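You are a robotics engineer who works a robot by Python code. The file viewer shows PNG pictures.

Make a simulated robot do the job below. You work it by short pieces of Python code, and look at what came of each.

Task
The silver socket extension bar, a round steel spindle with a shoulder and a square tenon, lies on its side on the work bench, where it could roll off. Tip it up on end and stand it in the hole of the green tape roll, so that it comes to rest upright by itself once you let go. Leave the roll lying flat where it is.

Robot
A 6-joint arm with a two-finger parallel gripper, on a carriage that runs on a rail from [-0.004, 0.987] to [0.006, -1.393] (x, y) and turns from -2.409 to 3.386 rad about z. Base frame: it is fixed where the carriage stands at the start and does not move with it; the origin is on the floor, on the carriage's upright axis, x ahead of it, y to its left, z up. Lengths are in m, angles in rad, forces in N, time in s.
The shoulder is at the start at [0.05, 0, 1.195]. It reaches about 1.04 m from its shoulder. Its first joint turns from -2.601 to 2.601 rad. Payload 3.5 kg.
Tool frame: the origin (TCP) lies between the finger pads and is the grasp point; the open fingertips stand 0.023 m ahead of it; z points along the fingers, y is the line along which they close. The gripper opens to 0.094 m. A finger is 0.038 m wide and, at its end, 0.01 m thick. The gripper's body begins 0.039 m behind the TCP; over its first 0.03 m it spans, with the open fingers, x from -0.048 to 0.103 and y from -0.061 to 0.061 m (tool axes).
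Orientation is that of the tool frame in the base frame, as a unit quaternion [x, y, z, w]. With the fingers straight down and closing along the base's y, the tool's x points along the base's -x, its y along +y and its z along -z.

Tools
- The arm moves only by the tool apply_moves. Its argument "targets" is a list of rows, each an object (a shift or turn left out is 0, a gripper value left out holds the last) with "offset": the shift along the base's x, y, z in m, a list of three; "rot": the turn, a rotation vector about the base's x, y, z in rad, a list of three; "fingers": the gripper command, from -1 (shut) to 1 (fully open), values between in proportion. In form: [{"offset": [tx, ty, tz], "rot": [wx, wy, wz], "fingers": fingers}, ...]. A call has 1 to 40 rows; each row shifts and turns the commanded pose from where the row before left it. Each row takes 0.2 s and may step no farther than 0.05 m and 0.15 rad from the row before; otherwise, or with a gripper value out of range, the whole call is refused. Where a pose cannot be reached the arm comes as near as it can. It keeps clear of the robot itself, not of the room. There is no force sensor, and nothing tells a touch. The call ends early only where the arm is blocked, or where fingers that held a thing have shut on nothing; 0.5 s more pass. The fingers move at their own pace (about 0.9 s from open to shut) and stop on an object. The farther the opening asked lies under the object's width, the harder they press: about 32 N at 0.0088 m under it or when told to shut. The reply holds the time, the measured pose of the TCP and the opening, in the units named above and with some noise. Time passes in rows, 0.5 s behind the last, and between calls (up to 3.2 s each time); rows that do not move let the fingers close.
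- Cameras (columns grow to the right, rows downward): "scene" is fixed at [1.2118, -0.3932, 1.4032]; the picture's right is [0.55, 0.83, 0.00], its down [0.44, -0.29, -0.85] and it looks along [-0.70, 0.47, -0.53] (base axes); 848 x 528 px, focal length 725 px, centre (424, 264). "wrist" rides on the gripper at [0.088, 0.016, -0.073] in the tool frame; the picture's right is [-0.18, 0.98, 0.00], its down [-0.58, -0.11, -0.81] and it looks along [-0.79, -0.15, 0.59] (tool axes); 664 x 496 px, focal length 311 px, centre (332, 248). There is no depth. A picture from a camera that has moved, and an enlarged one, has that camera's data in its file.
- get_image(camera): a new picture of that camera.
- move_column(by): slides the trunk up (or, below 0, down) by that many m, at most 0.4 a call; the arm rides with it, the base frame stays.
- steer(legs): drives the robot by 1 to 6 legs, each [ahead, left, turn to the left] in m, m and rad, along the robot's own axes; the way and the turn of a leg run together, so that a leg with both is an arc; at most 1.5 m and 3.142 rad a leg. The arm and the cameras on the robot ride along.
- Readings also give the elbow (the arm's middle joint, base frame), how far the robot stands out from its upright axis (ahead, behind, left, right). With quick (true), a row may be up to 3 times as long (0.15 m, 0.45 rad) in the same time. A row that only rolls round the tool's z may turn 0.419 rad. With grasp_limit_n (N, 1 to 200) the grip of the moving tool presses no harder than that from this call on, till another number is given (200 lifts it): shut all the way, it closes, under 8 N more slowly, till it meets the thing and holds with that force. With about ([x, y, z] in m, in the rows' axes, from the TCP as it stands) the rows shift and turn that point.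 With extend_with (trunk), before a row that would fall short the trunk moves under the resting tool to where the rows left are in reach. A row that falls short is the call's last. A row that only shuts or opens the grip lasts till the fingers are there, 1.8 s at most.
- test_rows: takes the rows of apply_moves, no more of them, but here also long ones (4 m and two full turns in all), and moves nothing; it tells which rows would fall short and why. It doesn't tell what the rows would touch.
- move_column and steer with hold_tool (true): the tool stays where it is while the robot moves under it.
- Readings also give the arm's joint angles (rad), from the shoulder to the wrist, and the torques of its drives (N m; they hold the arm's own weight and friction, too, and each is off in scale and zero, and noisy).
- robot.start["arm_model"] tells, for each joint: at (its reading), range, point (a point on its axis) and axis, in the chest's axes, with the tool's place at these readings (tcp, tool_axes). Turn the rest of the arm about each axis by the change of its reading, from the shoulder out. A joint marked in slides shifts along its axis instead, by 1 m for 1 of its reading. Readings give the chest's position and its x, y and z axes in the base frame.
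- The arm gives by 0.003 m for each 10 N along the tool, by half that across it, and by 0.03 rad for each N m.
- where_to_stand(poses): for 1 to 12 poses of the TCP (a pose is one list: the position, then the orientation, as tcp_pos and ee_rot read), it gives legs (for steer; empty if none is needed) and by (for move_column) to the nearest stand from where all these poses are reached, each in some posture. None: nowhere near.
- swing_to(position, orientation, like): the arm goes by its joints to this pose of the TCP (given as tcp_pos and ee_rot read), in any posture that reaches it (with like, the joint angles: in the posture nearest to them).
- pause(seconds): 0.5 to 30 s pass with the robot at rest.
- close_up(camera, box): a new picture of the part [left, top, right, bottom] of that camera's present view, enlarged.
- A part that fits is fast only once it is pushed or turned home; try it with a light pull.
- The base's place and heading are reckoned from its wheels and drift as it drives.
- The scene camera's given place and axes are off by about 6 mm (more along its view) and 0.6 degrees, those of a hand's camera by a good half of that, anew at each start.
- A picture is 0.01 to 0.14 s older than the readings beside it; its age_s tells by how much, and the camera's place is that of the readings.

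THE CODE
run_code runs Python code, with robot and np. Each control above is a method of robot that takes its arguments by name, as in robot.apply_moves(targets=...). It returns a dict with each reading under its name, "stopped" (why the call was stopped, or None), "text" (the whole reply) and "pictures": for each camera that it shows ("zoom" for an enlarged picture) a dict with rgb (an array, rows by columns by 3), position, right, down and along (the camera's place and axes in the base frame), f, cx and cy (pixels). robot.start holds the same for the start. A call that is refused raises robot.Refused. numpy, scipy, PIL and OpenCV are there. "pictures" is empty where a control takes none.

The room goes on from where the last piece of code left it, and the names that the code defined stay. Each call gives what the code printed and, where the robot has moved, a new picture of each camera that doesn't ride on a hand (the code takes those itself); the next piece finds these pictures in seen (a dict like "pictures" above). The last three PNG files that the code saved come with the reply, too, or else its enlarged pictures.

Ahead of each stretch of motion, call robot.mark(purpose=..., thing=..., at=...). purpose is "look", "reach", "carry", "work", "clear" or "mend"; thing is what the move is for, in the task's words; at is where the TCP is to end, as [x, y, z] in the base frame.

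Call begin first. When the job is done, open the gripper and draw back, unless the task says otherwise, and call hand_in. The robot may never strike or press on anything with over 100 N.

Request:
begin()

```text
The code runs in /workdir/runs/start0.
clock: 0.0
tcp_pos: [0.5659, -0.3153, 1.0223]
ee_rot: [0.0, 1.0, 0.0, 0.001]
width: 0.0941
joint angles: [0.55, 0.0, 0.098, 0.108, 0.0, -1.571, -0.55]
joint torques: [-0.14, 0.0, -0.02, 0.14, 0.0, -0.03, 0.01]
elbow: [0.4807, -0.2643, 1.194]
trunk travel left (down, up): [-0.72, 0.25]
robot x, y, heading: [0.0026, 0.0009, 0.003]
stands out: [0.617, 0.287, 1.197, 1.604]
chest position: [-0.0002, 0.0011, 1.1956]
chest axes: [[1.0, 0.0, 0.0], [0.0, 1.0, 0.0], [0.0, 0.0, 1.0]]
at 0 s; pictures: scene
```

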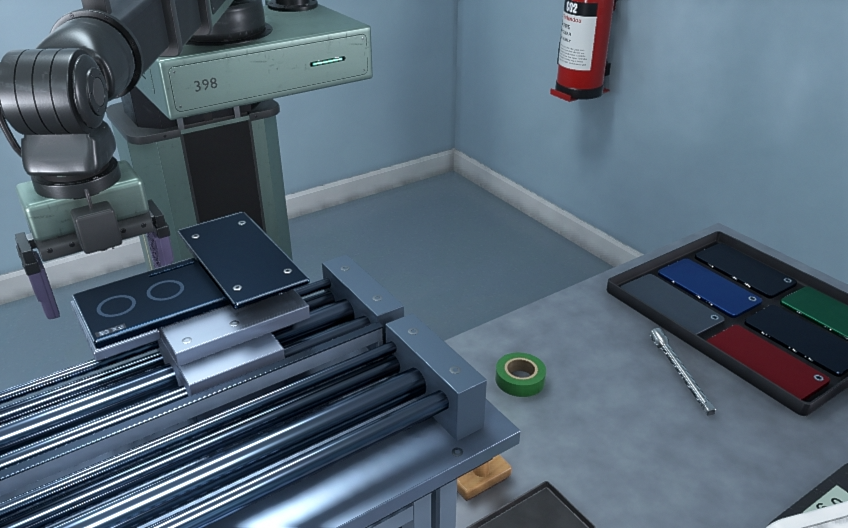

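```python
import json
from PIL import Image
s=robot.start
for k,v in s.items():
    if k!='pictures': print(k, v)
for k,p in s['pictures'].items():
    print(k,{a:b for a,b in p.items() if a!='rgb'})
z=robot.close_up(camera='scene',box=[470,300,750,440])
print(z['text'])
Image.fromarray(z['pictures']['zoom']['rgb']).save('z1.png')
w=robot.get_image(camera='wrist')
print(w['text'])
Image.fromarray(w['pictures']['wrist']['rgb']).save('w1.png')
print({a:b for a,b in w['pictures']['wrist'].items() if a!='rgb'})
```

```text
stopped None
text clock: 0.0
tcp_pos: [0.5659, -0.3153, 1.0223]
ee_rot: [0.0, 1.0, 0.0, 0.001]
width: 0.0941
joint angles: [0.55, 0.0, 0.098, 0.108, 0.0, -1.571, -0.55]
joint torques: [-0.14, 0.0, -0.02, 0.14, 0.0, -0.03, 0.01]
elbow: [0.4807, -0.2643, 1.194]
trunk travel left (down, up): [-0.72, 0.25]
robot x, y, heading: [0.0026, 0.0009, 0.003]
stands out: [0.617, 0.287, 1.197, 1.604]
chest position: [-0.0002, 0.0011, 1.1956]
chest axes: [[1.0, 0.0, 0.0], [0.0, 1.0, 0.0], [0.0, 0.0, 1.0]]
clock 0.0
tcp_pos [0.5659, -0.3153, 1.0223]
ee_rot [0.0, 1.0, 0.0, 0.001]
width 0.0941
joint angles [0.55, 0.0, 0.098, 0.108, 0.0, -1.571, -0.55]
joint torques [-0.14, 0.0, -0.02, 0.14, 0.0, -0.03, 0.01]
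elbow [0.4807, -0.2643, 1.194]
trunk travel left (down, up) [-0.72, 0.25]
robot x, y, heading [0.0026, 0.0009, 0.003]
stands out [0.617, 0.287, 1.197, 1.604]
chest position [-0.0002, 0.0011, 1.1956]
chest axes [[1.0, 0.0, 0.0], [0.0, 1.0, 0.0], [0.0, 0.0, 1.0]]
arm_model {'at': [0.5503, 0.0, 0.09704, 0.10856, 0.0, -1.5708, -0.5503], 'range': [[-2.56563, 2.56563], [0.0, 0.0], [0.0, 0.24435], [0.0, 0.24435], [-2.86234, 2.86234], [-2.00713, 2.00713], [-3.00197, 3.00197]], 'point': [[0.05, 0.0, -0.11], [0.05, 0.0, 0.0], [0.3713, -0.1971, 0.0], [0.4809, -0.2644, 0.0], [0.4809, -0.2644, 0.0], [0.5661, -0.3167, 0.0], [0.5661, -0.3167, -0.065]], 'axis': [[0.0, 0.0, -1.0], [0.0, 0.0, 0.0], [0.8524, -0.5229, 0.0], [0.8524, -0.5229, 0.0], [0.8524, -0.5229, 0.0], [-0.5229, -0.8524, 0.0], [0.0, 0.0, -1.0]], 'slides': [False, False, True, True, False, False, False], 'tcp': [0.5661, -0.3167, -0.172], 'tool_axes': [[-1.0, 0.0, 0.0], [0.0, 1.0, 0.0], [0.0, 0.0, -1.0]]}
scene {'position': array([ 1.2118, -0.3932,  1.4032]), 'right': array([0.5538, 0.8326, 0.    ]), 'down': array([ 0.4433, -0.2949, -0.8465]), 'along': array([-0.7048,  0.4688, -0.5324]), 'f': 725.3, 'cx': 424.0, 'cy': 264.0, 'age_s': 0.094}
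wrist {'position': array([ 0.4782, -0.3015,  1.0962]), 'right': array([ 0.184 ,  0.9829, -0.0014]), 'down': array([ 0.5807, -0.1075,  0.807 ]), 'along': array([ 0.793 , -0.1492, -0.5906]), 'f': 311.2, 'cx': 332.0, 'cy': 248.0, 'age_s': 0.031}
3.03 times; it has an f, cx and cy of its own
taken
{'position': array([ 0.4782, -0.3015,  1.0962]), 'right': array([ 0.184 ,  0.9829, -0.0014]), 'down': array([ 0.5807, -0.1075,  0.807 ]), 'along': array([ 0.793 , -0.1492, -0.5906]), 'f': 311.2, 'cx': 332.0, 'cy': 248.0, 'age_s': 0.031}
at 0 s; pictures: z1.png, w1.png
```

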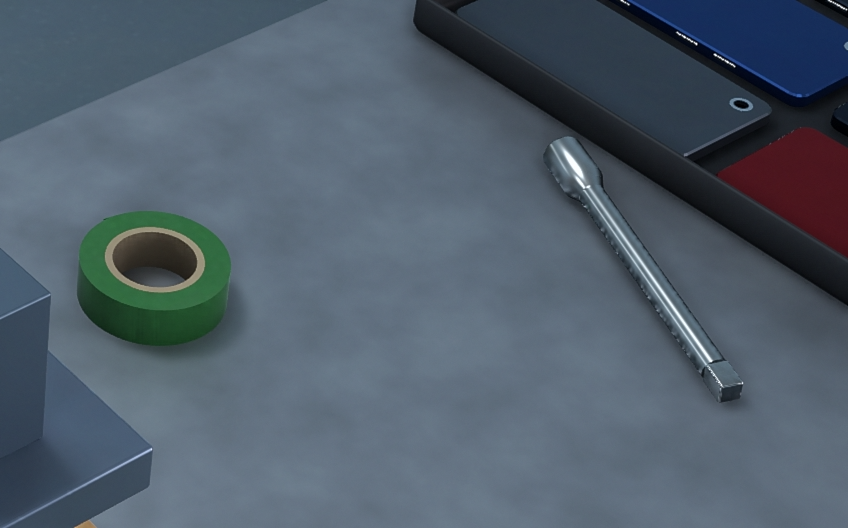

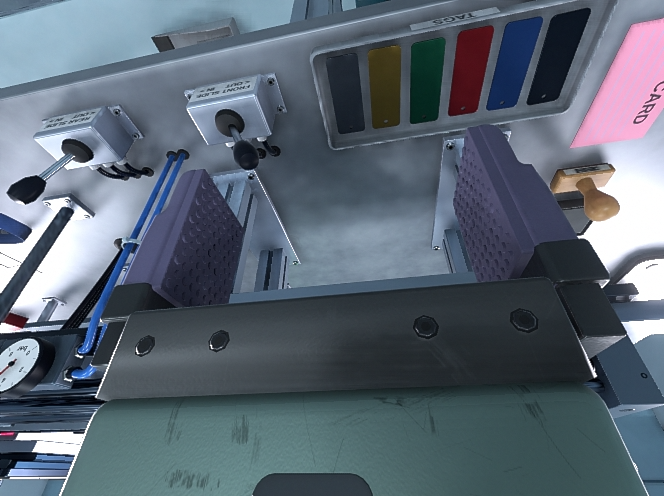

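```python
def zoom(cam,box,name):
    z=robot.close_up(camera=cam,box=box)
    p=z['pictures']['zoom']
    Image.fromarray(p['rgb']).save(name)
    print(name,p['rgb'].shape,{a:b for a,b in p.items() if a!='rgb'})
    return p
def ray(p,u,v):
    d=np.array(p['along'])+np.array(p['right'])*(u-p['cx'])/p['f']+np.array(p['down'])*(v-p['cy'])/p['f']
    return np.array(p['position']),d/np.linalg.norm(d)
def onz(p,u,v,z):
    o,d=ray(p,u,v); return o+d*(z-o[2])/d[2]
def proj(p,X):
    X=np.asarray(X,float)-p['position']
    zz=X@p['along']
    return np.stack([p['cx']+p['f']*(X@p['right'])/zz,p['cy']+p['f']*(X@p['down'])/zz],-1)
def tri(rays):
    A=np.zeros((3,3));b=np.zeros(3)
    for o,d in rays:
        M=np.eye(3)-np.outer(d,d);A+=M;b+=M@o
    X=np.linalg.solve(A,b)
    return X,[np.linalg.norm(np.cross(X-o,d)) for o,d in rays]
S0=robot.start['pictures']['scene'];W0=w['pictures']['wrist']
za=zoom('scene',[440,430,600,528],'za.png')
zb=zoom('wrist',[530,140,664,240],'zb.png')
zc=zoom('scene',[660,400,848,528],'zc.png')
```

```text
za.png (528, 848, 3) {'position': array([ 1.2118, -0.3932,  1.4032]), 'right': array([0.5538, 0.8326, 0.    ]), 'down': array([ 0.4433, -0.2949, -0.8465]), 'along': array([-0.7048,  0.4688, -0.5324]), 'f': 3844.3, 'cx': -84.8, 'cy': -871.2, 'age_s': 0.094}
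zb.png (496, 664, 3) {'position': array([ 0.4782, -0.3015,  1.0962]), 'right': array([ 0.184 ,  0.9829, -0.0014]), 'down': array([ 0.5807, -0.1075,  0.807 ]), 'along': array([ 0.793 , -0.1492, -0.5906]), 'f': 1542.0, 'cx': -981.1, 'cy': 535.4, 'age_s': 0.031}
zc.png (528, 848, 3) {'position': array([ 1.2118, -0.3932,  1.4032]), 'right': array([0.5538, 0.8326, 0.    ]), 'down': array([ 0.4433, -0.2949, -0.8465]), 'along': array([-0.7048,  0.4688, -0.5324]), 'f': 2992.0, 'cx': -901.0, 'cy': -561.0, 'age_s': 0.094}
at 0 s; pictures: za.png, zb.png, zc.png
```

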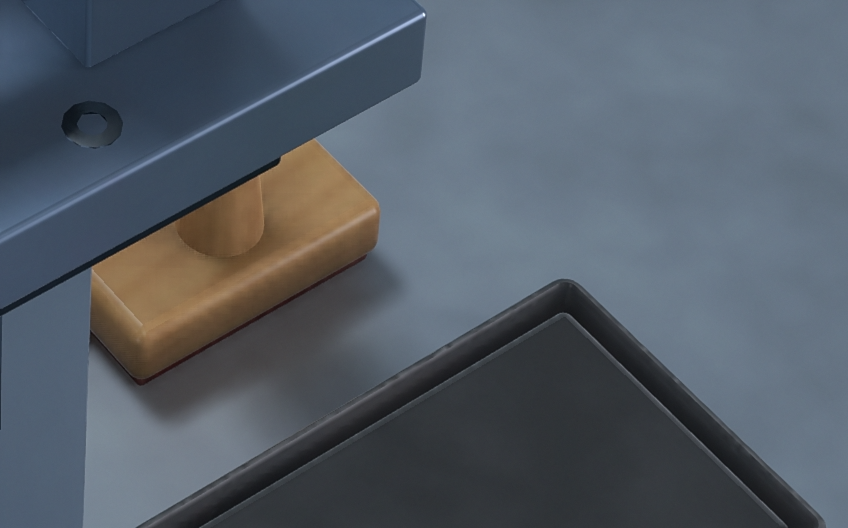

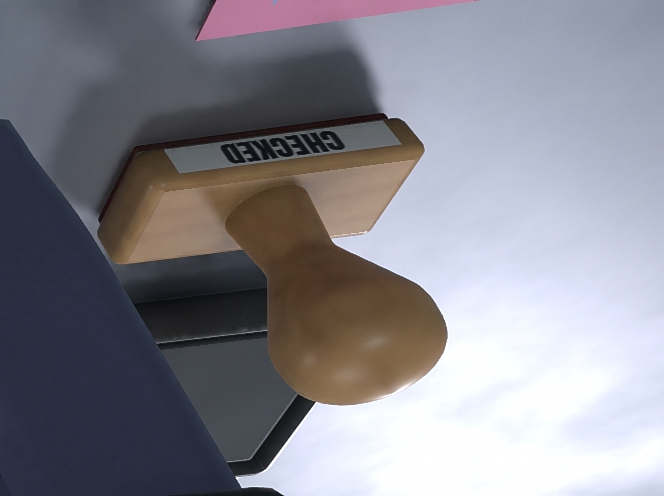

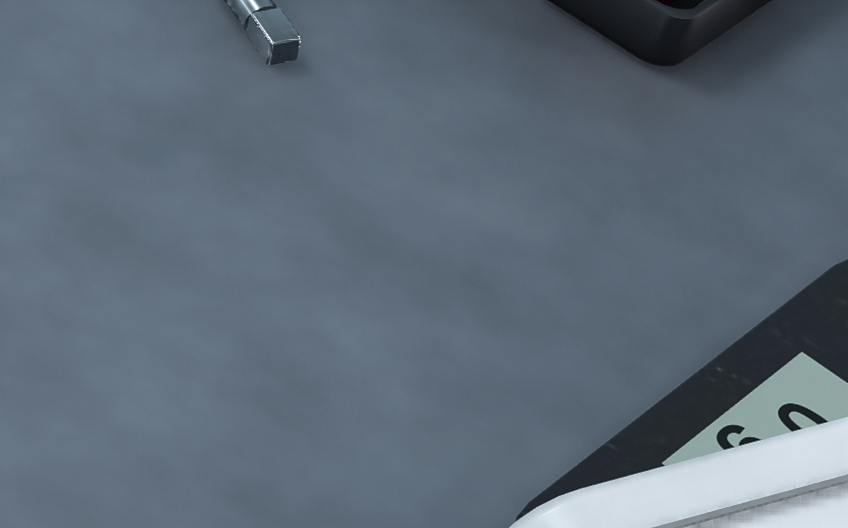

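```python
for a,b in [((143,330),(124,261)),((378,205),(370,232)),((140,385),(98,220)),((567,281),(262,473)),((566,314),(250,459))]:
    print(tri([ray(za,*a),ray(zb,*b)]))
zr=zoom('scene',[470,340,580,410],'zr.png')
zs=zoom('scene',[610,320,770,420],'zs.png')
zg=zoom('scene',[0,0,424,330],'zg.png')
```

```text
(array([ 0.80834552, -0.07087779,  0.80065853]), [np.float64(0.00020184110630896705), np.float64(0.0002018411063088714)])
(array([ 0.80923526, -0.01235338,  0.80048054]), [np.float64(0.00021786286917325725), np.float64(0.00021786286917317919)])
(array([ 0.80849454, -0.071097  ,  0.78487965]), [np.float64(0.0002164028740434472), np.float64(0.00021640287404350395)])
(array([ 0.86817281, -0.02164771,  0.83363909]), [np.float64(0.005357607395516352), np.float64(0.005357607395516336)])
(array([ 0.86968239, -0.02199853,  0.82712969]), [np.float64(0.004679264127557698), np.float64(0.004679264127557685)])
zr.png (528, 848, 3) {'position': array([ 1.2118, -0.3932,  1.4032]), 'right': array([0.5538, 0.8326, 0.    ]), 'down': array([ 0.4433, -0.2949, -0.8465]), 'along': array([-0.7048,  0.4688, -0.5324]), 'f': 5471.1, 'cx': -337.8, 'cy': -573.3, 'age_s': 0.094}
zs.png (528, 848, 3) {'position': array([ 1.2118, -0.3932,  1.4032]), 'right': array([0.5538, 0.8326, 0.    ]), 'down': array([ 0.4433, -0.2949, -0.8465]), 'along': array([-0.7048,  0.4688, -0.5324]), 'f': 3829.8, 'cx': -980.5, 'cy': -295.7, 'age_s': 0.094}
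zg.png (528, 848, 3) {'position': array([ 1.2118, -0.3932,  1.4032]), 'right': array([0.5538, 0.8326, 0.    ]), 'down': array([ 0.4433, -0.2949, -0.8465]), 'along': array([-0.7048,  0.4688, -0.5324]), 'f': 1160.5, 'cx': 678.4, 'cy': 422.4, 'age_s': 0.094}
at 0 s; pictures: zr.png, zs.png, zg.png
```

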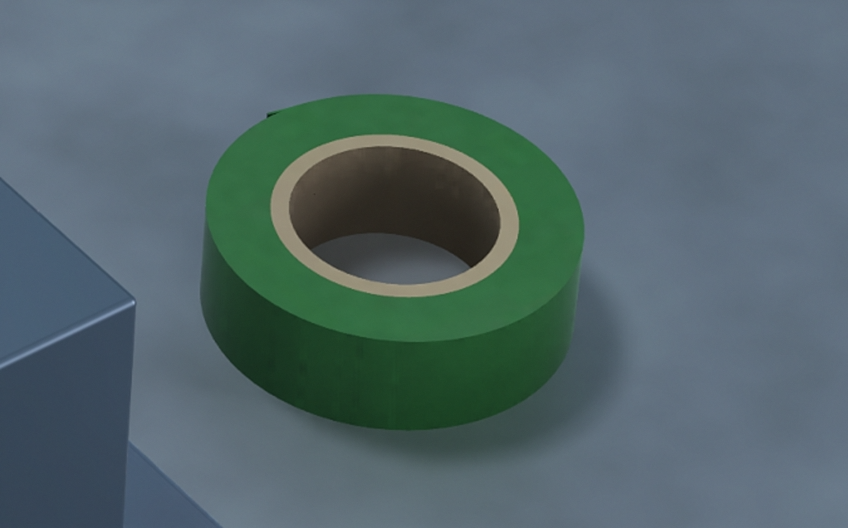

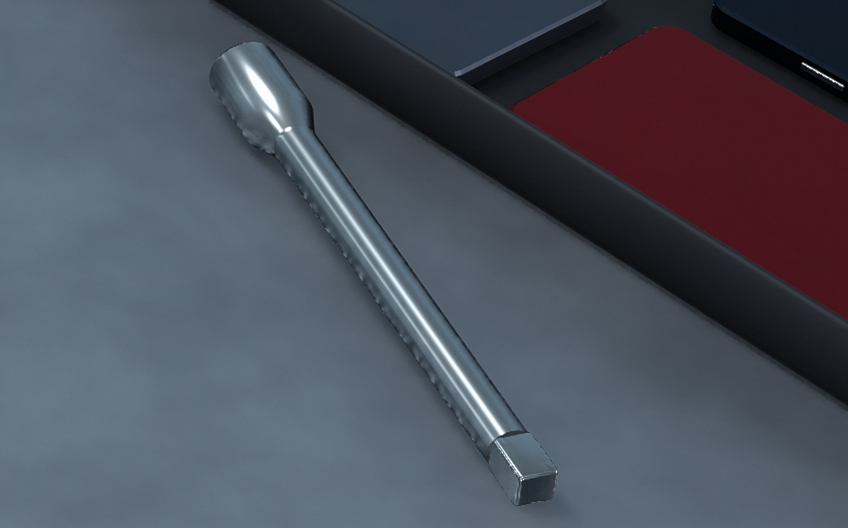

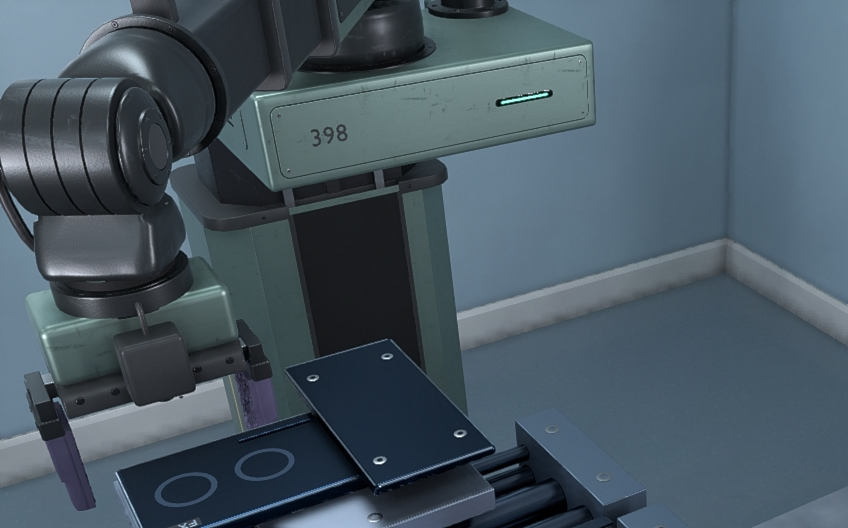

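```python
np.set_printoptions(precision=4,suppress=True,linewidth=150)
ZT=0.784
a=onz(zs,238,62,ZT+0.009);b=onz(zs,537,489,ZT+0.005)
print('bar',a,b,np.linalg.norm(a-b),np.arctan2(*(b-a)[[1,0]]))
print('sock w',np.linalg.norm(ray(zs,209,76)[1]-ray(zs,270,45)[1])*np.linalg.norm(a-zs['position']))
print('shaft w',np.linalg.norm(ray(zs,384,306)[1]-ray(zs,422,280)[1])*np.linalg.norm((a+b)/2-zs['position']))
for h in [0.019]:
    for uv in [(395,215),(289,208),(501,224),(205,205),(584,231),(415,342)]:
        print(uv,onz(zr,*uv,ZT+h))
print(onz(zr,411,430,ZT))
print('tray',[onz(S0,*uv,ZT) for uv in [(608,292),(806,415),(720,243)]],[onz(S0,*uv,ZT+0.016) for uv in [(608,281),(808,404),(720,232)]])
print('bench edge',[onz(S0,*uv,ZT) for uv in [(445,338),(640,257),(718,224),(848,287)]])
for zf in [0.93,0.96,1.0]:
  print('fixture',zf,[onz(S0,*uv,zf) for uv in [(520,433),(350,528),(458,439),(486,381),(388,326),(323,262),(241,212),(308,280)]])
print('ink',onz(S0,547,483,ZT+0.015),onz(S0,844,464,ZT+0.01))
print(proj(S0,[[0.5659,-0.3153-0.052,1.0],[0.5659,-0.3153+0.052,1.0]]))
zf=zoom('scene',[0,200,560,528],'zf.png')
zw=zoom('wrist',[400,100,664,496],'zw.png')
```

```text
bar [0.7256 0.3115 0.793 ] [0.8685 0.2492 0.789 ] 0.1559120332571846 -0.41101731798360425
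sock w 0.017351420484000426
shaft w 0.010974986855050554
(395, 215) [0.692  0.1001 0.803 ]
(289, 208) [0.6807 0.0865 0.803 ]
(501, 224) [0.7036 0.1134 0.803 ]
(205, 205) [0.6723 0.0752 0.803 ]
(584, 231) [0.7126 0.1237 0.803 ]
(415, 342) [0.7181 0.0823 0.803 ]
[0.7186 0.0829 0.784 ]
tray [array([0.6122, 0.3395, 0.784 ]), array([0.9315, 0.346 , 0.784 ]), array([0.6124, 0.603 , 0.784 ])] [array([0.6068, 0.342 , 0.8   ]), array([0.9292, 0.346 , 0.8   ]), array([0.6046, 0.6079, 0.8   ])]
bench edge [array([0.5678, 0.0699, 0.784 ]), array([0.5691, 0.4568, 0.784 ]), array([0.5683, 0.6554, 0.784 ]), array([0.8055, 0.6544, 0.784 ])]
fixture 0.93 [array([ 0.8692, -0.0623,  0.93  ]), array([ 0.874 , -0.2375,  0.93  ]), array([ 0.8444, -0.1127,  0.93  ]), array([ 0.7973, -0.0449,  0.93  ]), array([ 0.6685, -0.0784,  0.93  ]), array([ 0.5127, -0.0775,  0.93  ]), array([ 0.3327, -0.1124,  0.93  ]), array([ 0.5389, -0.1106,  0.93  ])]
fixture 0.96 [array([ 0.891 , -0.0832,  0.96  ]), array([ 0.8955, -0.2474,  0.96  ]), array([ 0.8677, -0.1305,  0.96  ]), array([ 0.8236, -0.067 ,  0.96  ]), array([ 0.7029, -0.0984,  0.96  ]), array([ 0.557 , -0.0975,  0.96  ]), array([ 0.3885, -0.1302,  0.96  ]), array([ 0.5816, -0.1285,  0.96  ])]
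fixture 1.0 [array([ 0.9199, -0.1112,  1.    ]), array([ 0.924 , -0.2606,  1.    ]), array([ 0.8988, -0.1542,  1.    ]), array([ 0.8586, -0.0964,  1.    ]), array([ 0.7488, -0.125 ,  1.    ]), array([ 0.6161, -0.1242,  1.    ]), array([ 0.4628, -0.154 ,  1.    ]), array([ 0.6385, -0.1524,  1.    ])]
ink [0.846  0.0062 0.799 ] [1.0035 0.2986 0.794 ]
[[ 66.5426 314.3466]
 [176.3304 280.5485]]
zf.png (528, 848, 3) {'position': array([ 1.2118, -0.3932,  1.4032]), 'right': array([0.5538, 0.8326, 0.    ]), 'down': array([ 0.4433, -0.2949, -0.8465]), 'along': array([-0.7048,  0.4688, -0.5324]), 'f': 1098.4, 'cx': 642.1, 'cy': 128.2, 'age_s': 0.094}
zw.png (496, 664, 3) {'position': array([ 0.4782, -0.3015,  1.0962]), 'right': array([ 0.184 ,  0.9829, -0.0014]), 'down': array([ 0.5807, -0.1075,  0.807 ]), 'along': array([ 0.793 , -0.1492, -0.5906]), 'f': 389.8, 'cx': 248.2, 'cy': 185.4, 'age_s': 0.031}
at 0 s; pictures: zf.png, zw.png
```

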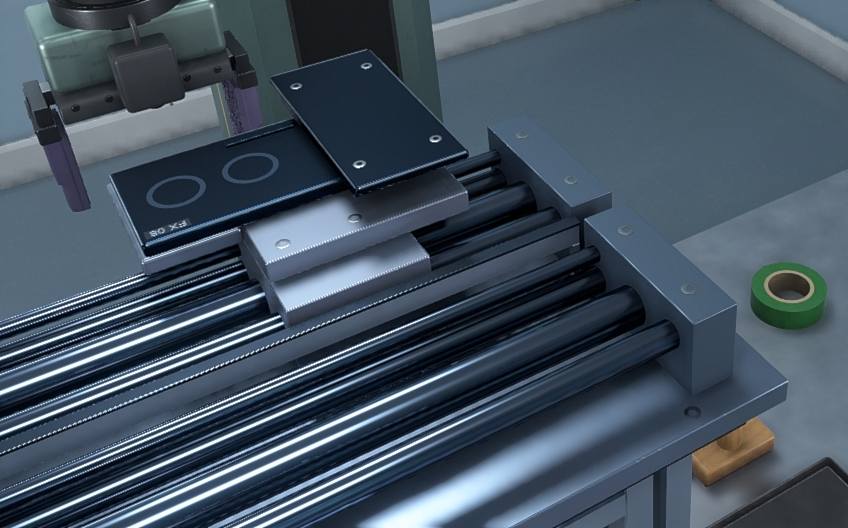

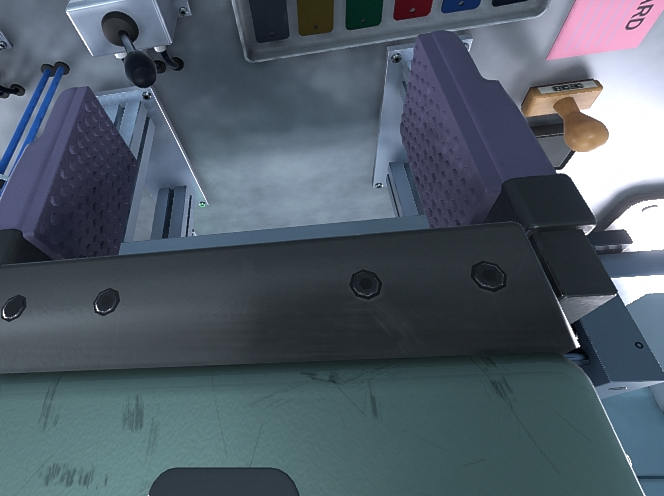

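```python
from scipy.spatial.transform import Rotation as Rot
print('foot',[onz(zw,*uv,ZT+0.006) for uv in [(388,47),(375,188),(472,35),(390,162),(408,162)]])
zq=zoom('wrist',[560,270,664,430],'zq.png')
zk=zoom('scene',[0,170,200,330],'zk.png')
zl=zoom('wrist',[420,110,620,300],'zl.png')
for rows in ([{'offset':[0,0,-0.03]}],[{'offset':[0,0.4,0]},{'offset':[0.25,0.18,0]},{'offset':[0,0,-0.05]},{'offset':[0,0,-0.05]},{'offset':[0,0,-0.05]},{'offset':[0,0,-0.06]}]):
    print(robot.test_rows(targets=rows)['text'])
```

```text
foot [array([ 0.706 , -0.2172,  0.79  ]), array([ 0.9261, -0.2127,  0.79  ]), array([ 0.707 , -0.1466,  0.79  ]), array([ 0.8732, -0.1987,  0.79  ]), array([ 0.8772, -0.1769,  0.79  ])]
zq.png (496, 664, 3) {'position': array([ 0.4782, -0.3015,  1.0962]), 'right': array([ 0.184 ,  0.9829, -0.0014]), 'down': array([ 0.5807, -0.1075,  0.807 ]), 'along': array([ 0.793 , -0.1492, -0.5906]), 'f': 964.7, 'cx': -365.2, 'cy': -68.2, 'age_s': 0.031}
zk.png (528, 848, 3) {'position': array([ 1.2118, -0.3932,  1.4032]), 'right': array([0.5538, 0.8326, 0.    ]), 'down': array([ 0.4433, -0.2949, -0.8465]), 'along': array([-0.7048,  0.4688, -0.5324]), 'f': 2393.6, 'cx': 1399.2, 'cy': 310.2, 'age_s': 0.094}
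zl.png (496, 664, 3) {'position': array([ 0.4782, -0.3015,  1.0962]), 'right': array([ 0.184 ,  0.9829, -0.0014]), 'down': array([ 0.5807, -0.1075,  0.807 ]), 'along': array([ 0.793 , -0.1492, -0.5906]), 'f': 812.3, 'cx': -158.8, 'cy': 360.3, 'age_s': 0.031}
would fall short: row 1 (row 1: the arm can't take that pose from this posture; short by 0.029 m and 0.0 rad; no clear posture reaches the last pose from here; with extend_with the robot looks for a place from which the rows are in reach)
would fall short: row 2, 3, 4, 5, 6 (row 2: the arm can't take that pose from this posture; short by 0.054 m and 0.0 rad; no clear posture reaches the last pose from here; with extend_with the robot looks for a place from which the rows are in reach)
at 0 s; pictures: scene, zq.png, zk.png, zl.png
```

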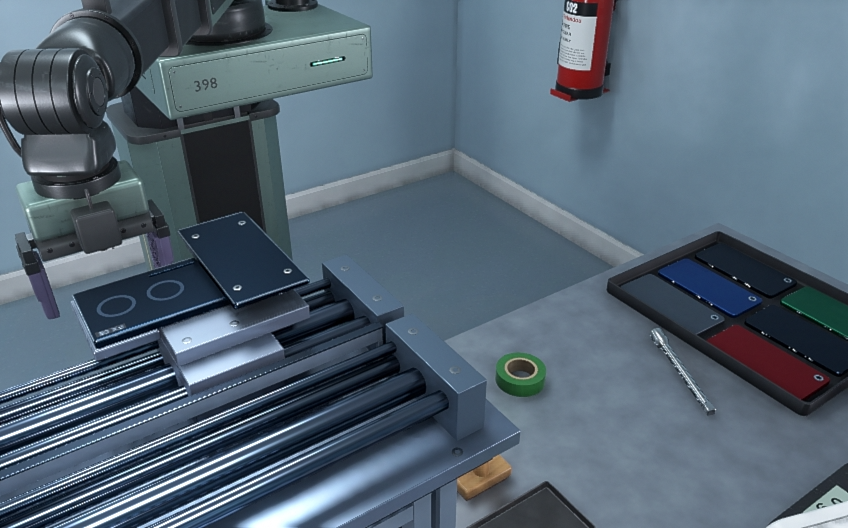

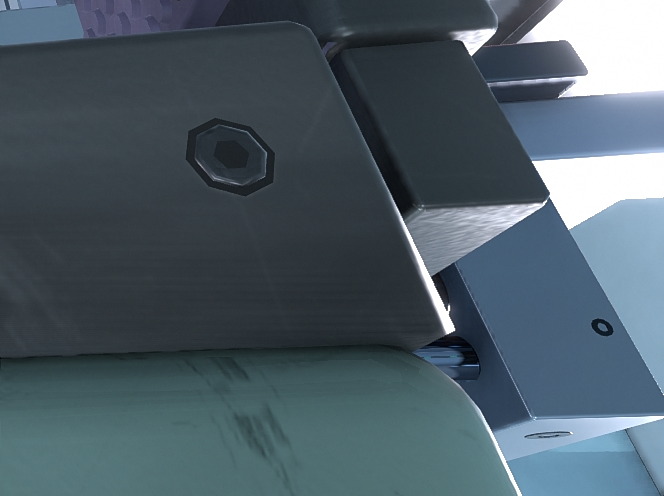

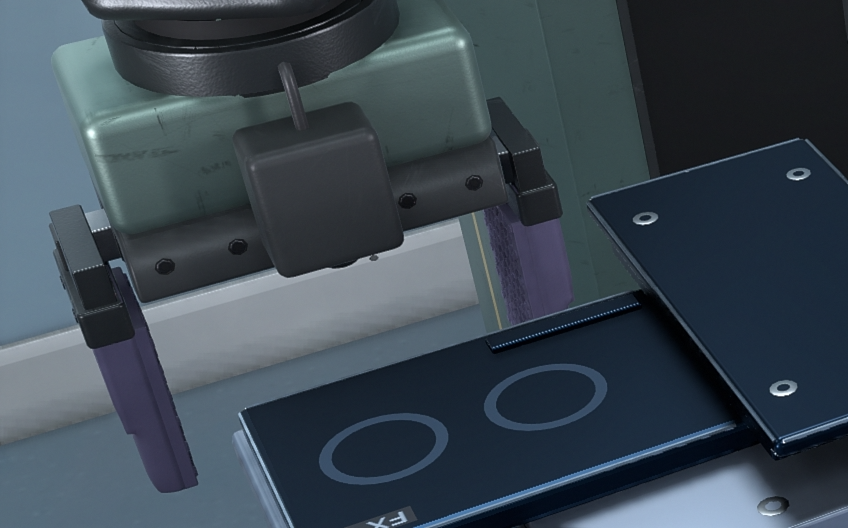

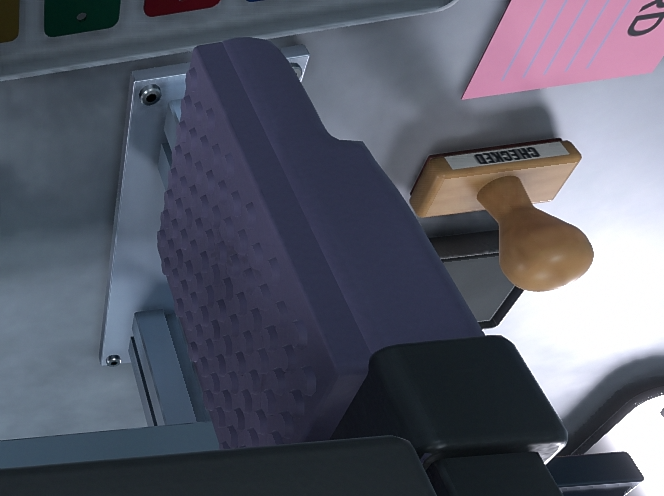

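```python
AM=robot.start['arm_model']
def fk(q,chest=np.array([0,0.001,1.1956])):
    p=np.array(AM['tcp'],float);R=np.array(AM['tool_axes'],float).T
    for i in range(6,-1,-1):
        dq=q[i]-AM['at'][i];ax=np.array(AM['axis'][i],float);pt=np.array(AM['point'][i],float)
        if AM['slides'][i]: p=p+ax*dq
        else:
            Q=Rot.from_rotvec(ax*dq).as_matrix();p=pt+Q@(p-pt);R=Q@R
    return p+chest,R
print(fk(robot.start['joint angles']))
print('block corner',tri([ray(zq,529,419),ray(zf,488,128)]),tri([ray(zq,548,435),ray(zf,522,134)]))
for rows in ([{'offset':[0,0.4,0]},{'offset':[0.25,0.18,0]}],
             [{'offset':[0,0.4,0]}]+[{'offset':[0.025,0.018,0]}]*12,
             [{'offset':[0,0.315,0]}]+[{'offset':[0.04,0,0]}]*12,
             [{'offset':[0,0,-0.003]}]*10,
             [{'offset':[0,0,0.003]}]*10):
    print(robot.test_rows(targets=rows)['text'])
try: print(robot.test_rows(targets=[{'offset':[0,0,-0.03]}],extend_with='trunk')['text'])
except Exception as e: print(e)
az=-0.411
d=np.array([np.cos(az),np.sin(az),0]);up=np.array([0,0,1.])
def Rxz(x,z): return np.column_stack([x,np.cross(z,x),z])
Rg=Rxz(d,-up);Rp=Rxz(up,d)
pg=np.r_[(a+d*0.11)[:2],0.808];pp=np.r_[np.array([0.692,0.1])-d[:2]*0.0175,0.894]
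for P in ([np.r_[pg,Rot.from_matrix(Rg).as_quat()]],[np.r_[pp,Rot.from_matrix(Rp).as_quat()]]):
    print(robot.where_to_stand(poses=[list(map(float,x)) for x in P])['text'])
print(pg,pp)
```

```text
(array([ 0.5665, -0.3157,  1.0236]), array([[-1.    ,  0.    , -0.0002],
       [-0.    ,  1.    ,  0.0001],
       [ 0.0002,  0.0001, -1.    ]]))
block corner (array([ 0.7123, -0.169 ,  1.0626]), [np.float64(0.0009786401814638576), np.float64(0.0009786401814640192)]) (array([ 0.7304, -0.1565,  1.0632]), [np.float64(0.0013492378119188478), np.float64(0.0013492378119188434)])
would fall short: row 2 (row 2: the arm can't take that pose from this posture; short by 0.054 m and 0.0 rad; another posture of the arm reaches the last pose; with extend_with the robot looks for a place from which the rows are in reach)
would fall short: row 9, 10, 11 (row 9: the arm can't take that pose from this posture; short by 0.022 m and 0.0 rad; no clear posture reaches the last pose from here; with extend_with the robot looks for a place from which the rows are in reach)
would fall short: row 10, 11, 12, 13 (row 10: the arm is stretched; short by 0.032 m and 0.0 rad; no clear posture reaches the last pose from here; with extend_with the robot looks for a place from which the rows are in reach)
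would fall short: row 3, 5, 9 (row 3: the arm can't take that pose from this posture; short by 0.003 m and 0.0 rad; no clear posture reaches the last pose from here; with extend_with the robot looks for a place from which the rows are in reach)
would fall short: row 1, 2, 4, 6, 7, 8, 10 (row 1: the arm can't take that pose from this posture; short by 0.003 m and 0.0 rad; no clear posture reaches the last pose from here; with extend_with the robot looks for a place from which the rows are in reach)
would fall short: row 1 (row 1: the arm can't take that pose from this posture; short by 0.029 m and 0.0 rad; no clear posture reaches the last pose from here; with extend_with the robot looks for a place from which the rows are in reach)
legs: None
by: None
legs: []
by: -0.3
[0.8264 0.2676 0.808 ] [0.676 0.107 0.894]
at 0 s; pictures: scene
```

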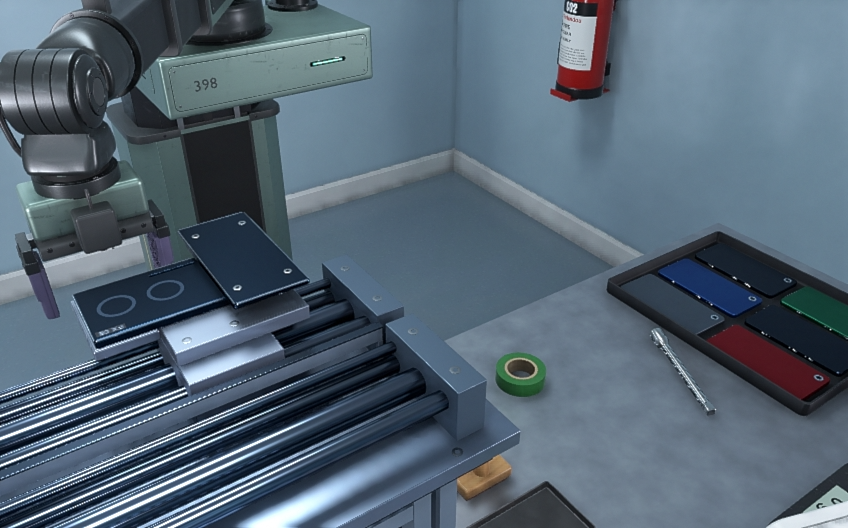

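```python
for zz in [0.8223,0.8236,0.8123,0.8023]:
    print(zz,robot.where_to_stand(poses=[list(map(float,np.r_[pg[:2],zz,Rot.from_matrix(Rg).as_quat()]))])['text'].replace('\n',' '))
for dz in [0,0.0005,-0.0005,0.001,-0.001,0.002,-0.002]:
    rows=[{'offset':[0,0.4,dz]}]+[{'offset':[0.025,0.018,0]}]*11
    print(dz,robot.test_rows(targets=rows)['text'])
for i in range(3):
    rows=[{'offset':[0,0.4,0]}]+[{'offset':[0.025,0.018,0]}]*10
    r=robot.test_rows(targets=rows);print(r['text'])
print({k:v for k,v in r.items() if k!='pictures'})
rows=[{'offset':[0,0.04,0]}]*10+[{'offset':[0.025,0.018,0]}]*10
print(robot.test_rows(targets=rows)['text'])
```

```text
0.8223 legs: [[-0.0006, 0.154, 0.0]] by: -0.2
0.8236 legs: [[-0.0006, 0.154, 0.0]] by: -0.2
0.8123 legs: None by: None
0.8023 legs: None by: None
0 would fall short: row 9, 10, 11 (row 9: the arm can't take that pose from this posture; short by 0.022 m and 0.0 rad; another posture of the arm reaches the last pose; with extend_with the robot looks for a place from which the rows are in reach)
0.0005 would fall short: row 6, 8, 9, 10, 11 (row 6: the arm can't take that pose from this posture; short by 0.01 m and 0.0 rad; another posture of the arm reaches the last pose; with extend_with the robot looks for a place from which the rows are in reach)
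-0.0005 would fall short: row 8 (row 8: the arm can't take that pose from this posture; short by 0.011 m and 0.0 rad; another posture of the arm reaches the last pose; with extend_with the robot looks for a place from which the rows are in reach)
0.001 would fall short: row 6, 7, 8, 9, 10, 11 (row 6: the arm can't take that pose from this posture; short by 0.019 m and 0.0 rad; another posture of the arm reaches the last pose; with extend_with the robot looks for a place from which the rows are in reach)
-0.001 every row is in reach
0.002 would fall short: row 5, 6, 7, 8, 9, 10, 11, 12 (row 5: the arm can't take that pose from this posture; short by 0.011 m and 0.0 rad; no clear posture reaches the last pose from here; with extend_with the robot looks for a place from which the rows are in reach)
-0.002 would fall short: row 1, 2, 3 (row 1: the arm can't take that pose from this posture; short by 0.19 m and 0.0 rad; no clear posture reaches the last pose from here; with extend_with the robot looks for a place from which the rows are in reach)
would fall short: row 9, 10, 11 (row 9: the arm can't take that pose from this posture; short by 0.022 m and 0.0 rad; another posture of the arm reaches the last pose; with extend_with the robot looks for a place from which the rows are in reach)
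would fall short: row 9, 10, 11 (row 9: the arm can't take that pose from this posture; short by 0.022 m and 0.0 rad; another posture of the arm reaches the last pose; with extend_with the robot looks for a place from which the rows are in reach)
would fall short: row 9, 10, 11 (row 9: the arm can't take that pose from this posture; short by 0.022 m and 0.0 rad; another posture of the arm reaches the last pose; with extend_with the robot looks for a place from which the rows are in reach)
{'stopped': None, 'text': "would fall short: row 9, 10, 11 (row 9: the arm can't take that pose from this posture; short by 0.022 m and 0.0 rad; another posture of the arm reaches the last pose; with extend_with the robot looks for a place from which the rows are in reach)", 'would fall short': "row 9, 10, 11 (row 9: the arm can't take that pose from this posture; short by 0.022 m and 0.0 rad; another posture of the arm reaches the last pose; with extend_with the robot looks for a place from which the rows are in reach)"}
would fall short: row 16 (row 16: the arm can't take that pose from this posture; short by 0.022 m and 0.0 rad; another posture of the arm reaches the last pose; with extend_with the robot looks for a place from which the rows are in reach)
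at 0 s; pictures: scene
```

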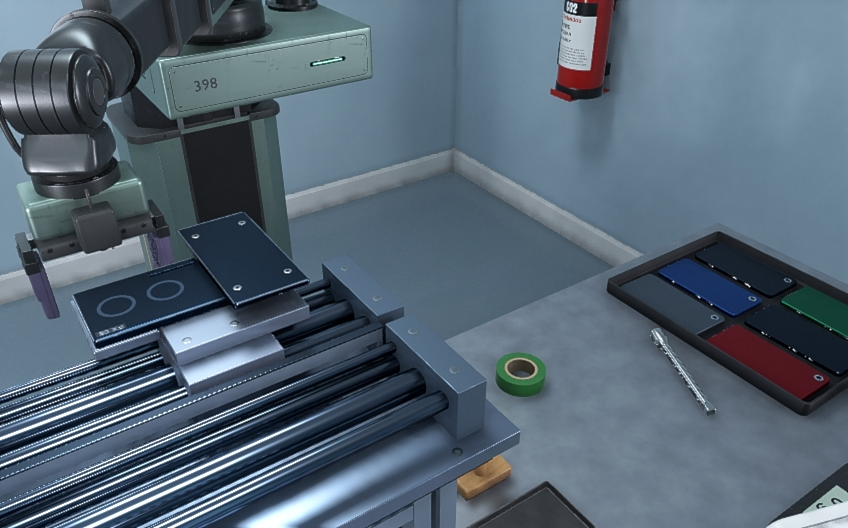

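```python
import time
def ok(rows): return robot.test_rows(targets=rows)['text'].startswith('every')
t=time.time()
p0=np.array(robot.start['tcp_pos'])
for tx,ty in [(0.566,-0.28),(0.566,0.0),(0.566,0.3),(0.7,0),(0.7,0.2),(0.826,0.0),(0.826,0.268)]:
    good=[dz for dz in np.arange(-0.004,0.0031,0.0005) if ok([{'offset':[tx-p0[0],ty-p0[1],float(dz)]}])]
    print(tx,ty,np.round(np.array(good)*1000,1),time.time()-t)
```

```text
0.566 -0.28 [-3.  -2.5 -2.  -1.5 -1.  -0.5  0.   0.5  1.   1.5] 2.9458932876586914
0.566 0.0 [-1.  -0.5  0.   0.5  1.   1.5  2.   2.5  3. ] 6.627300977706909
0.566 0.3 [-1.5 -1.  -0.5  0.   0.5  1. ] 11.76740574836731
0.7 0 [-0.5  0.   0.5  1.   1.5  2.   2.5  3. ] 15.547976732254028
0.7 0.2 [-1.  -0.5  0.   0.5  1.   1.5  2.   2.5  3. ] 19.785144567489624
0.826 0.0 [-1.  -0.5  0.   0.5  1.   1.5  2.   2.5  3. ] 23.260316848754883
0.826 0.268 [-1.5 -1.  -0.5  0.   0.5  1. ] 28.82228970527649
at 0 s; pictures: scene
```

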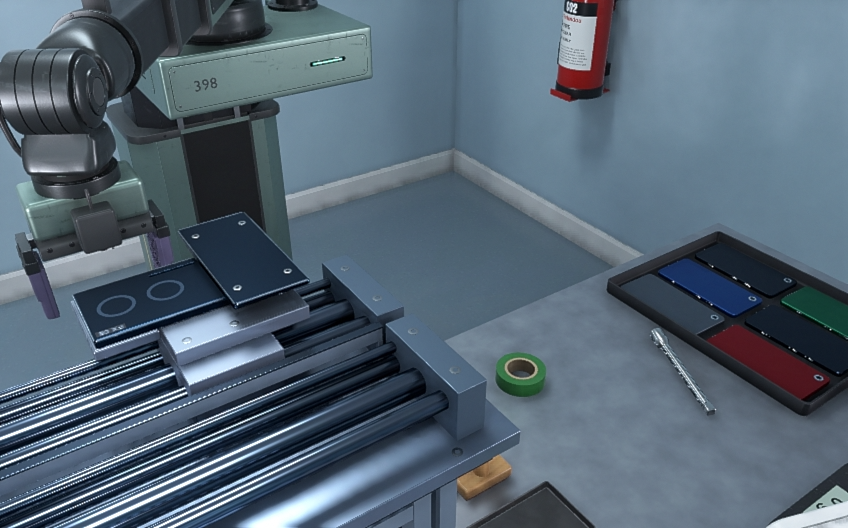

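```python
def ease(n,r=4):
    v=np.ones(n)
    for i in range(r): v[i]=v[-1-i]=min(v[i],(i+1)/(r+1))
    return np.r_[0,np.cumsum(v)/v.sum()]
G=a+d*0.105
s_=ease(23,3)
P0=p0[:2];P1=np.array([0.566,0.03]);P2=G[:2]
path=np.array([(1-t)**2*P0+2*t*(1-t)*P1+t*t*P2 for t in s_])
yaw=s_*(np.pi+az)
# clearance to the fixture outline (plate x>0.69,y<-0.11 ; carriage plate x>0.655,y<-0.21)
def dist_box(P,x0,y1): return np.hypot(np.maximum(x0-P[:,0],0),np.maximum(P[:,1]-y1,0)).min()
cl=[]
for P,y_ in zip(path,yaw):
    ex=np.array([-np.cos(y_),-np.sin(y_)]);ey=np.array([-np.sin(y_),np.cos(y_)])
    pts=np.array([P+ex*i+ey*j for i in np.linspace(-0.05,0.115,8) for j in np.linspace(-0.07,0.07,5)])
    cl.append(min(dist_box(pts,0.69,-0.11),dist_box(pts,0.665,-0.21)))
print(np.round(cl,3), onz(S0,179,232,1.10),onz(S0,241,212,1.10),onz(S0,241,212,1.115))
def mk(dz0,dz1):
    rows=[]
    n=len(s_)-1
    for i in range(n):
        dp=path[i+1]-path[i]
        rows.append({'offset':[float(dp[0]),float(dp[1]),float((dz0 if i==0 else 0)+dz1/n)],'rot':[0,0,float(yaw[i+1]-yaw[i])],'fingers':1.0 if i<12 else -0.1})
    return rows
print(max(np.linalg.norm(r['offset']) for r in mk(0,0)),max(r['rot'][2] for r in mk(0,0)))
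for dz0,dz1 in [(0,0),(0,-0.001),(-0.0005,0),(-0.001,0),(0.0005,0)]:
    print(dz0,dz1,robot.test_rows(targets=mk(dz0,dz1))['text'])
```

```text
[0.049 0.047 0.042 0.034 0.025 0.015 0.017 0.02  0.011 0.027 0.031 0.023 0.005 0.042 0.072 0.093 0.107 0.132 0.159 0.188 0.219 0.244 0.261 0.269] [ 0.6536 -0.2704  1.1   ] [ 0.6485 -0.2133  1.1   ] [ 0.6764 -0.2222  1.115 ]
0.0339993058966324 0.13652963267949003
0 0 every row is in reach
0 -0.001 every row is in reach
-0.0005 0 every row is in reach
-0.001 0 every row is in reach
0.0005 0 every row is in reach
at 0 s; pictures: scene
```

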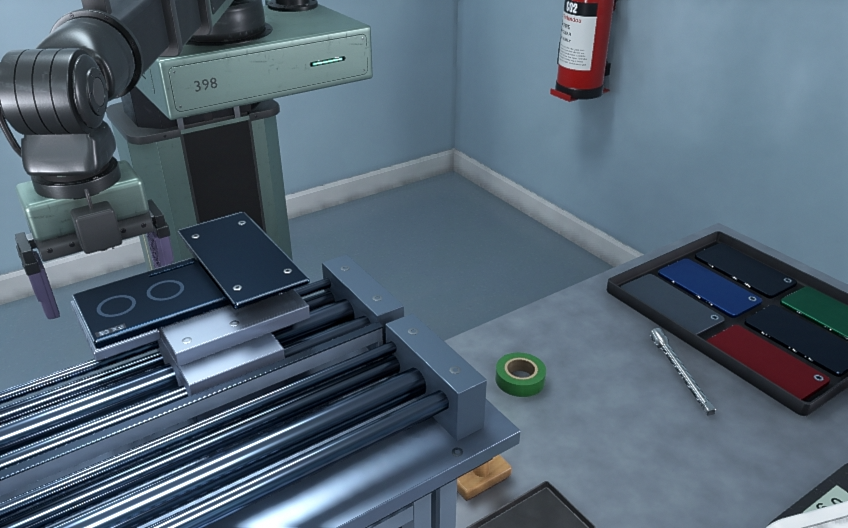

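```python
P1=np.array([0.50,0.13])
path=np.array([(1-t)**2*P0+2*t*(1-t)*P1+t*t*P2 for t in s_])
cl=[]
for P,y_ in zip(path,yaw):
    ex=np.array([-np.cos(y_),-np.sin(y_)]);ey=np.array([-np.sin(y_),np.cos(y_)])
    pts=np.array([P+ex*i+ey*j for i in np.linspace(-0.05,0.115,8) for j in np.linspace(-0.07,0.07,5)])
    cl.append(min(dist_box(pts,0.69,-0.11),dist_box(pts,0.665,-0.21)))
print(np.round(cl,3))
print(max(np.linalg.norm(r['offset']) for r in mk(0,0)),max(r['rot'][2] for r in mk(0,0)))
for dz0,dz1 in [(0,0),(0,-0.001),(-0.0005,0),(0.0005,0)]:
    print(dz0,dz1,robot.test_rows(targets=mk(dz0,dz1))['text'])
fL0=zoom('wrist',[150,155,280,252],'fL0.png')
fR0=zoom('wrist',[420,110,550,207],'fR0.png')
st=zoom('scene',[590,220,848,420],'st.png')
```

```text
[0.049 0.048 0.047 0.044 0.039 0.034 0.053 0.047 0.061 0.077 0.078 0.066 0.064 0.091 0.123 0.142 0.15  0.167 0.188 0.21  0.233 0.251 0.263 0.269]
0.04156110984034809 0.13652963267949003
0 0 every row is in reach
0 -0.001 every row is in reach
-0.0005 0 every row is in reach
0.0005 0 every row is in reach
fL0.png (496, 664, 3) {'position': array([ 0.4782, -0.3015,  1.0962]), 'right': array([ 0.184 ,  0.9829, -0.0014]), 'down': array([ 0.5807, -0.1075,  0.807 ]), 'along': array([ 0.793 , -0.1492, -0.5906]), 'f': 1589.4, 'cx': 929.6, 'cy': 475.3, 'age_s': 0.031}
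fR0.png (496, 664, 3) {'position': array([ 0.4782, -0.3015,  1.0962]), 'right': array([ 0.184 ,  0.9829, -0.0014]), 'down': array([ 0.5807, -0.1075,  0.807 ]), 'along': array([ 0.793 , -0.1492, -0.5906]), 'f': 1589.4, 'cx': -449.5, 'cy': 705.1, 'age_s': 0.031}
st.png (528, 848, 3) {'position': array([ 1.2118, -0.3932,  1.4032]), 'right': array([0.5538, 0.8326, 0.    ]), 'down': array([ 0.4433, -0.2949, -0.8465]), 'along': array([-0.7048,  0.4688, -0.5324]), 'f': 1914.9, 'cx': -271.4, 'cy': 116.2, 'age_s': 0.094}
at 0 s; pictures: scene, fL0.png, fR0.png, st.png
```

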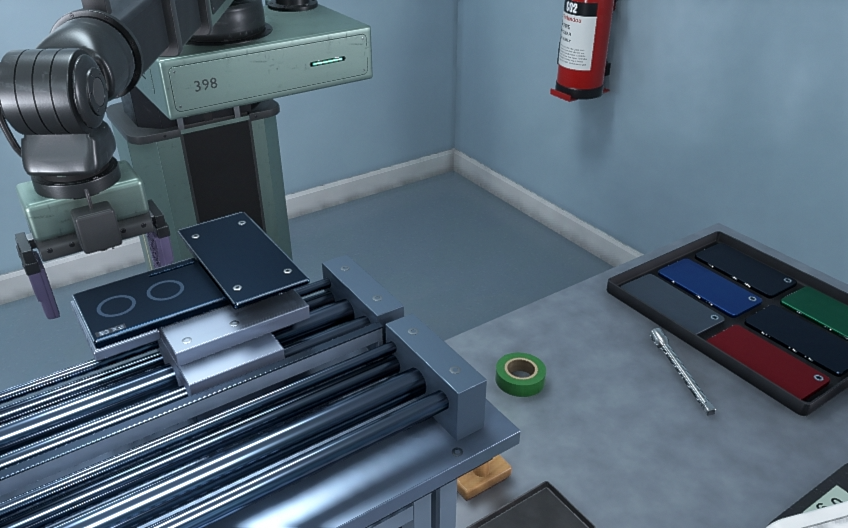

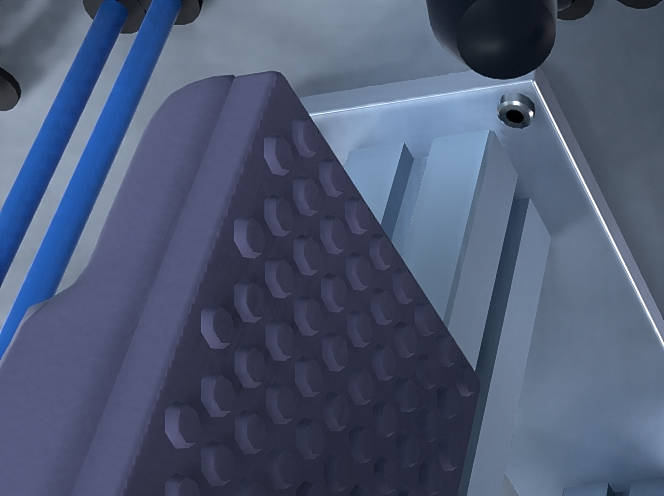

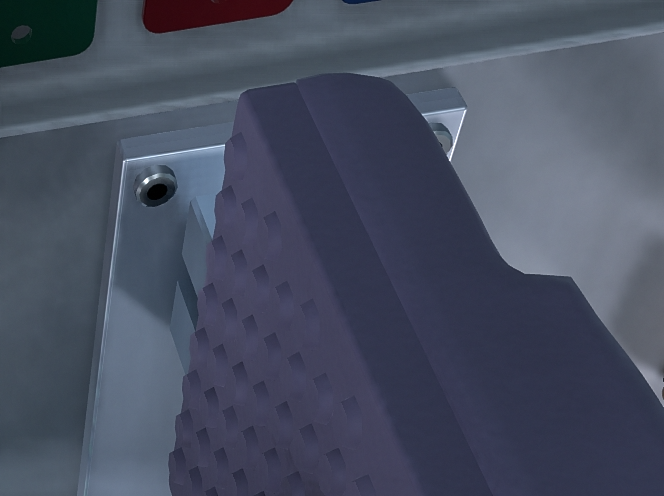

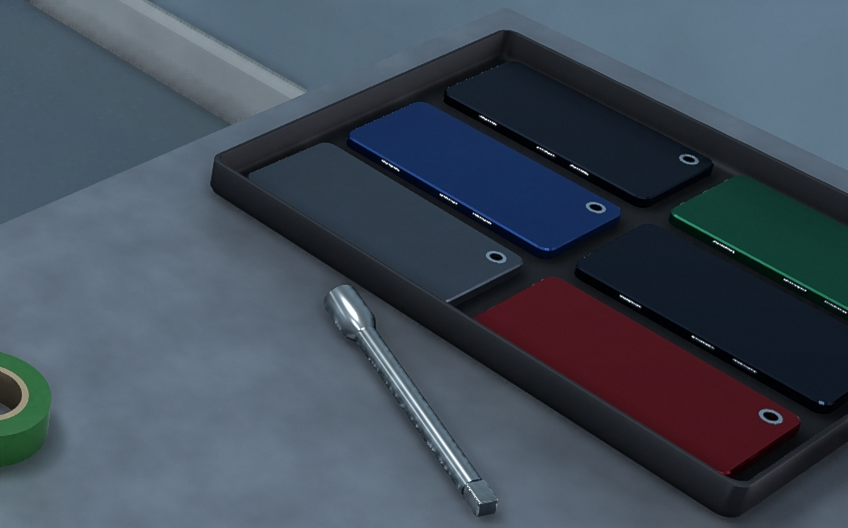

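```python
robot.mark(purpose='reach',thing='silver socket extension bar',at=[float(G[0]),float(G[1]),0.808])
r1=robot.apply_moves(targets=mk(0,0))
print(r1['text'])
def wrist(name):
    p=robot.get_image(camera='wrist')['pictures']['wrist']
    Image.fromarray(p['rgb']).save(name);print({a:b for a,b in p.items() if a!='rgb'});return p
W1=wrist('w1.png')
```

```text
clock: 5.2
tcp_pos: [0.8238, 0.2676, 1.0232]
ee_rot: [0.979, -0.204, 0.0, -0.003]
width: 0.0427
joint angles: [-0.333, 0.0, 0.204, 0.213, 0.003, -1.569, -2.4]
joint torques: [0.33, 0.03, -0.24, -0.3, -0.01, 0.1, 0.04]
elbow: [0.7258, 0.2343, 1.1943]
joints allow a turn about the tool's z of: [5.411, -0.524]
trunk travel left (down, up): [-0.72, 0.25]
robot x, y, heading: [0.0026, 0.0009, 0.003]
stands out: [0.925, 0.287, 1.197, 1.604]
chest position: [-0.0002, 0.0011, 1.1956]
chest axes: [[1.0, 0.0, 0.0], [0.0, 1.0, 0.0], [0.0, 0.0, 1.0]]
{'position': array([0.8957, 0.2166, 1.0953]), 'right': array([-0.5612, -0.8276, -0.0036]), 'down': array([-0.4908,  0.3294,  0.8065]), 'along': array([-0.6664,  0.4544, -0.5911]), 'f': 311.2, 'cx': 332.0, 'cy': 248.0, 'age_s': 0.029}
at 5 s; pictures: scene, w1.png
```

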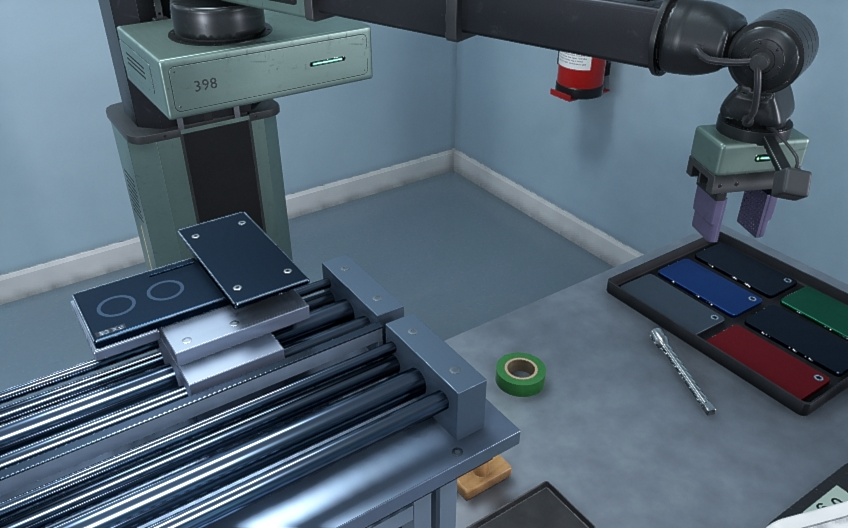

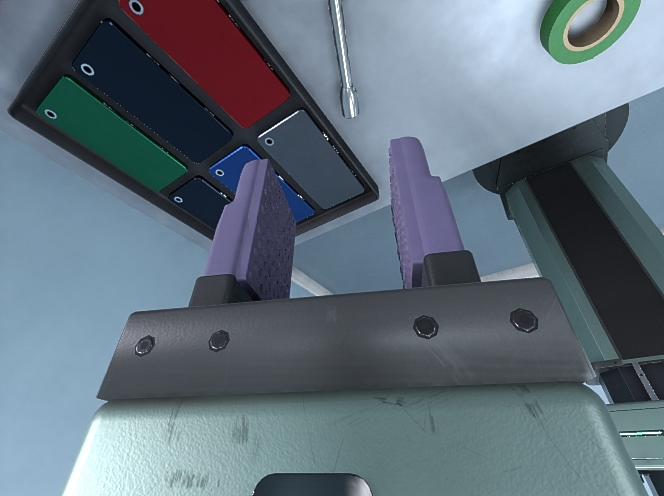

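```python
w1r=zoom('wrist',[525,0,655,97],'w1r.png')
w1b=zoom('wrist',[255,0,435,134],'w1b.png')
w1t=zoom('wrist',[0,0,300,224],'w1t.png')
```

```text
w1r.png (496, 664, 3) {'position': array([0.8957, 0.2166, 1.0953]), 'right': array([-0.5612, -0.8276, -0.0036]), 'down': array([-0.4908,  0.3294,  0.8065]), 'along': array([-0.6664,  0.4544, -0.5911]), 'f': 1589.4, 'cx': -985.8, 'cy': 1266.7, 'age_s': 0.029}
w1b.png (496, 664, 3) {'position': array([0.8957, 0.2166, 1.0953]), 'right': array([-0.5612, -0.8276, -0.0036]), 'down': array([-0.4908,  0.3294,  0.8065]), 'along': array([-0.6664,  0.4544, -0.5911]), 'f': 1147.9, 'cx': 284.0, 'cy': 914.8, 'age_s': 0.029}
w1t.png (496, 664, 3) {'position': array([0.8957, 0.2166, 1.0953]), 'right': array([-0.5612, -0.8276, -0.0036]), 'down': array([-0.4908,  0.3294,  0.8065]), 'along': array([-0.6664,  0.4544, -0.5911]), 'f': 688.7, 'cx': 734.8, 'cy': 548.9, 'age_s': 0.029}
at 5 s; pictures: w1r.png, w1b.png, w1t.png
```

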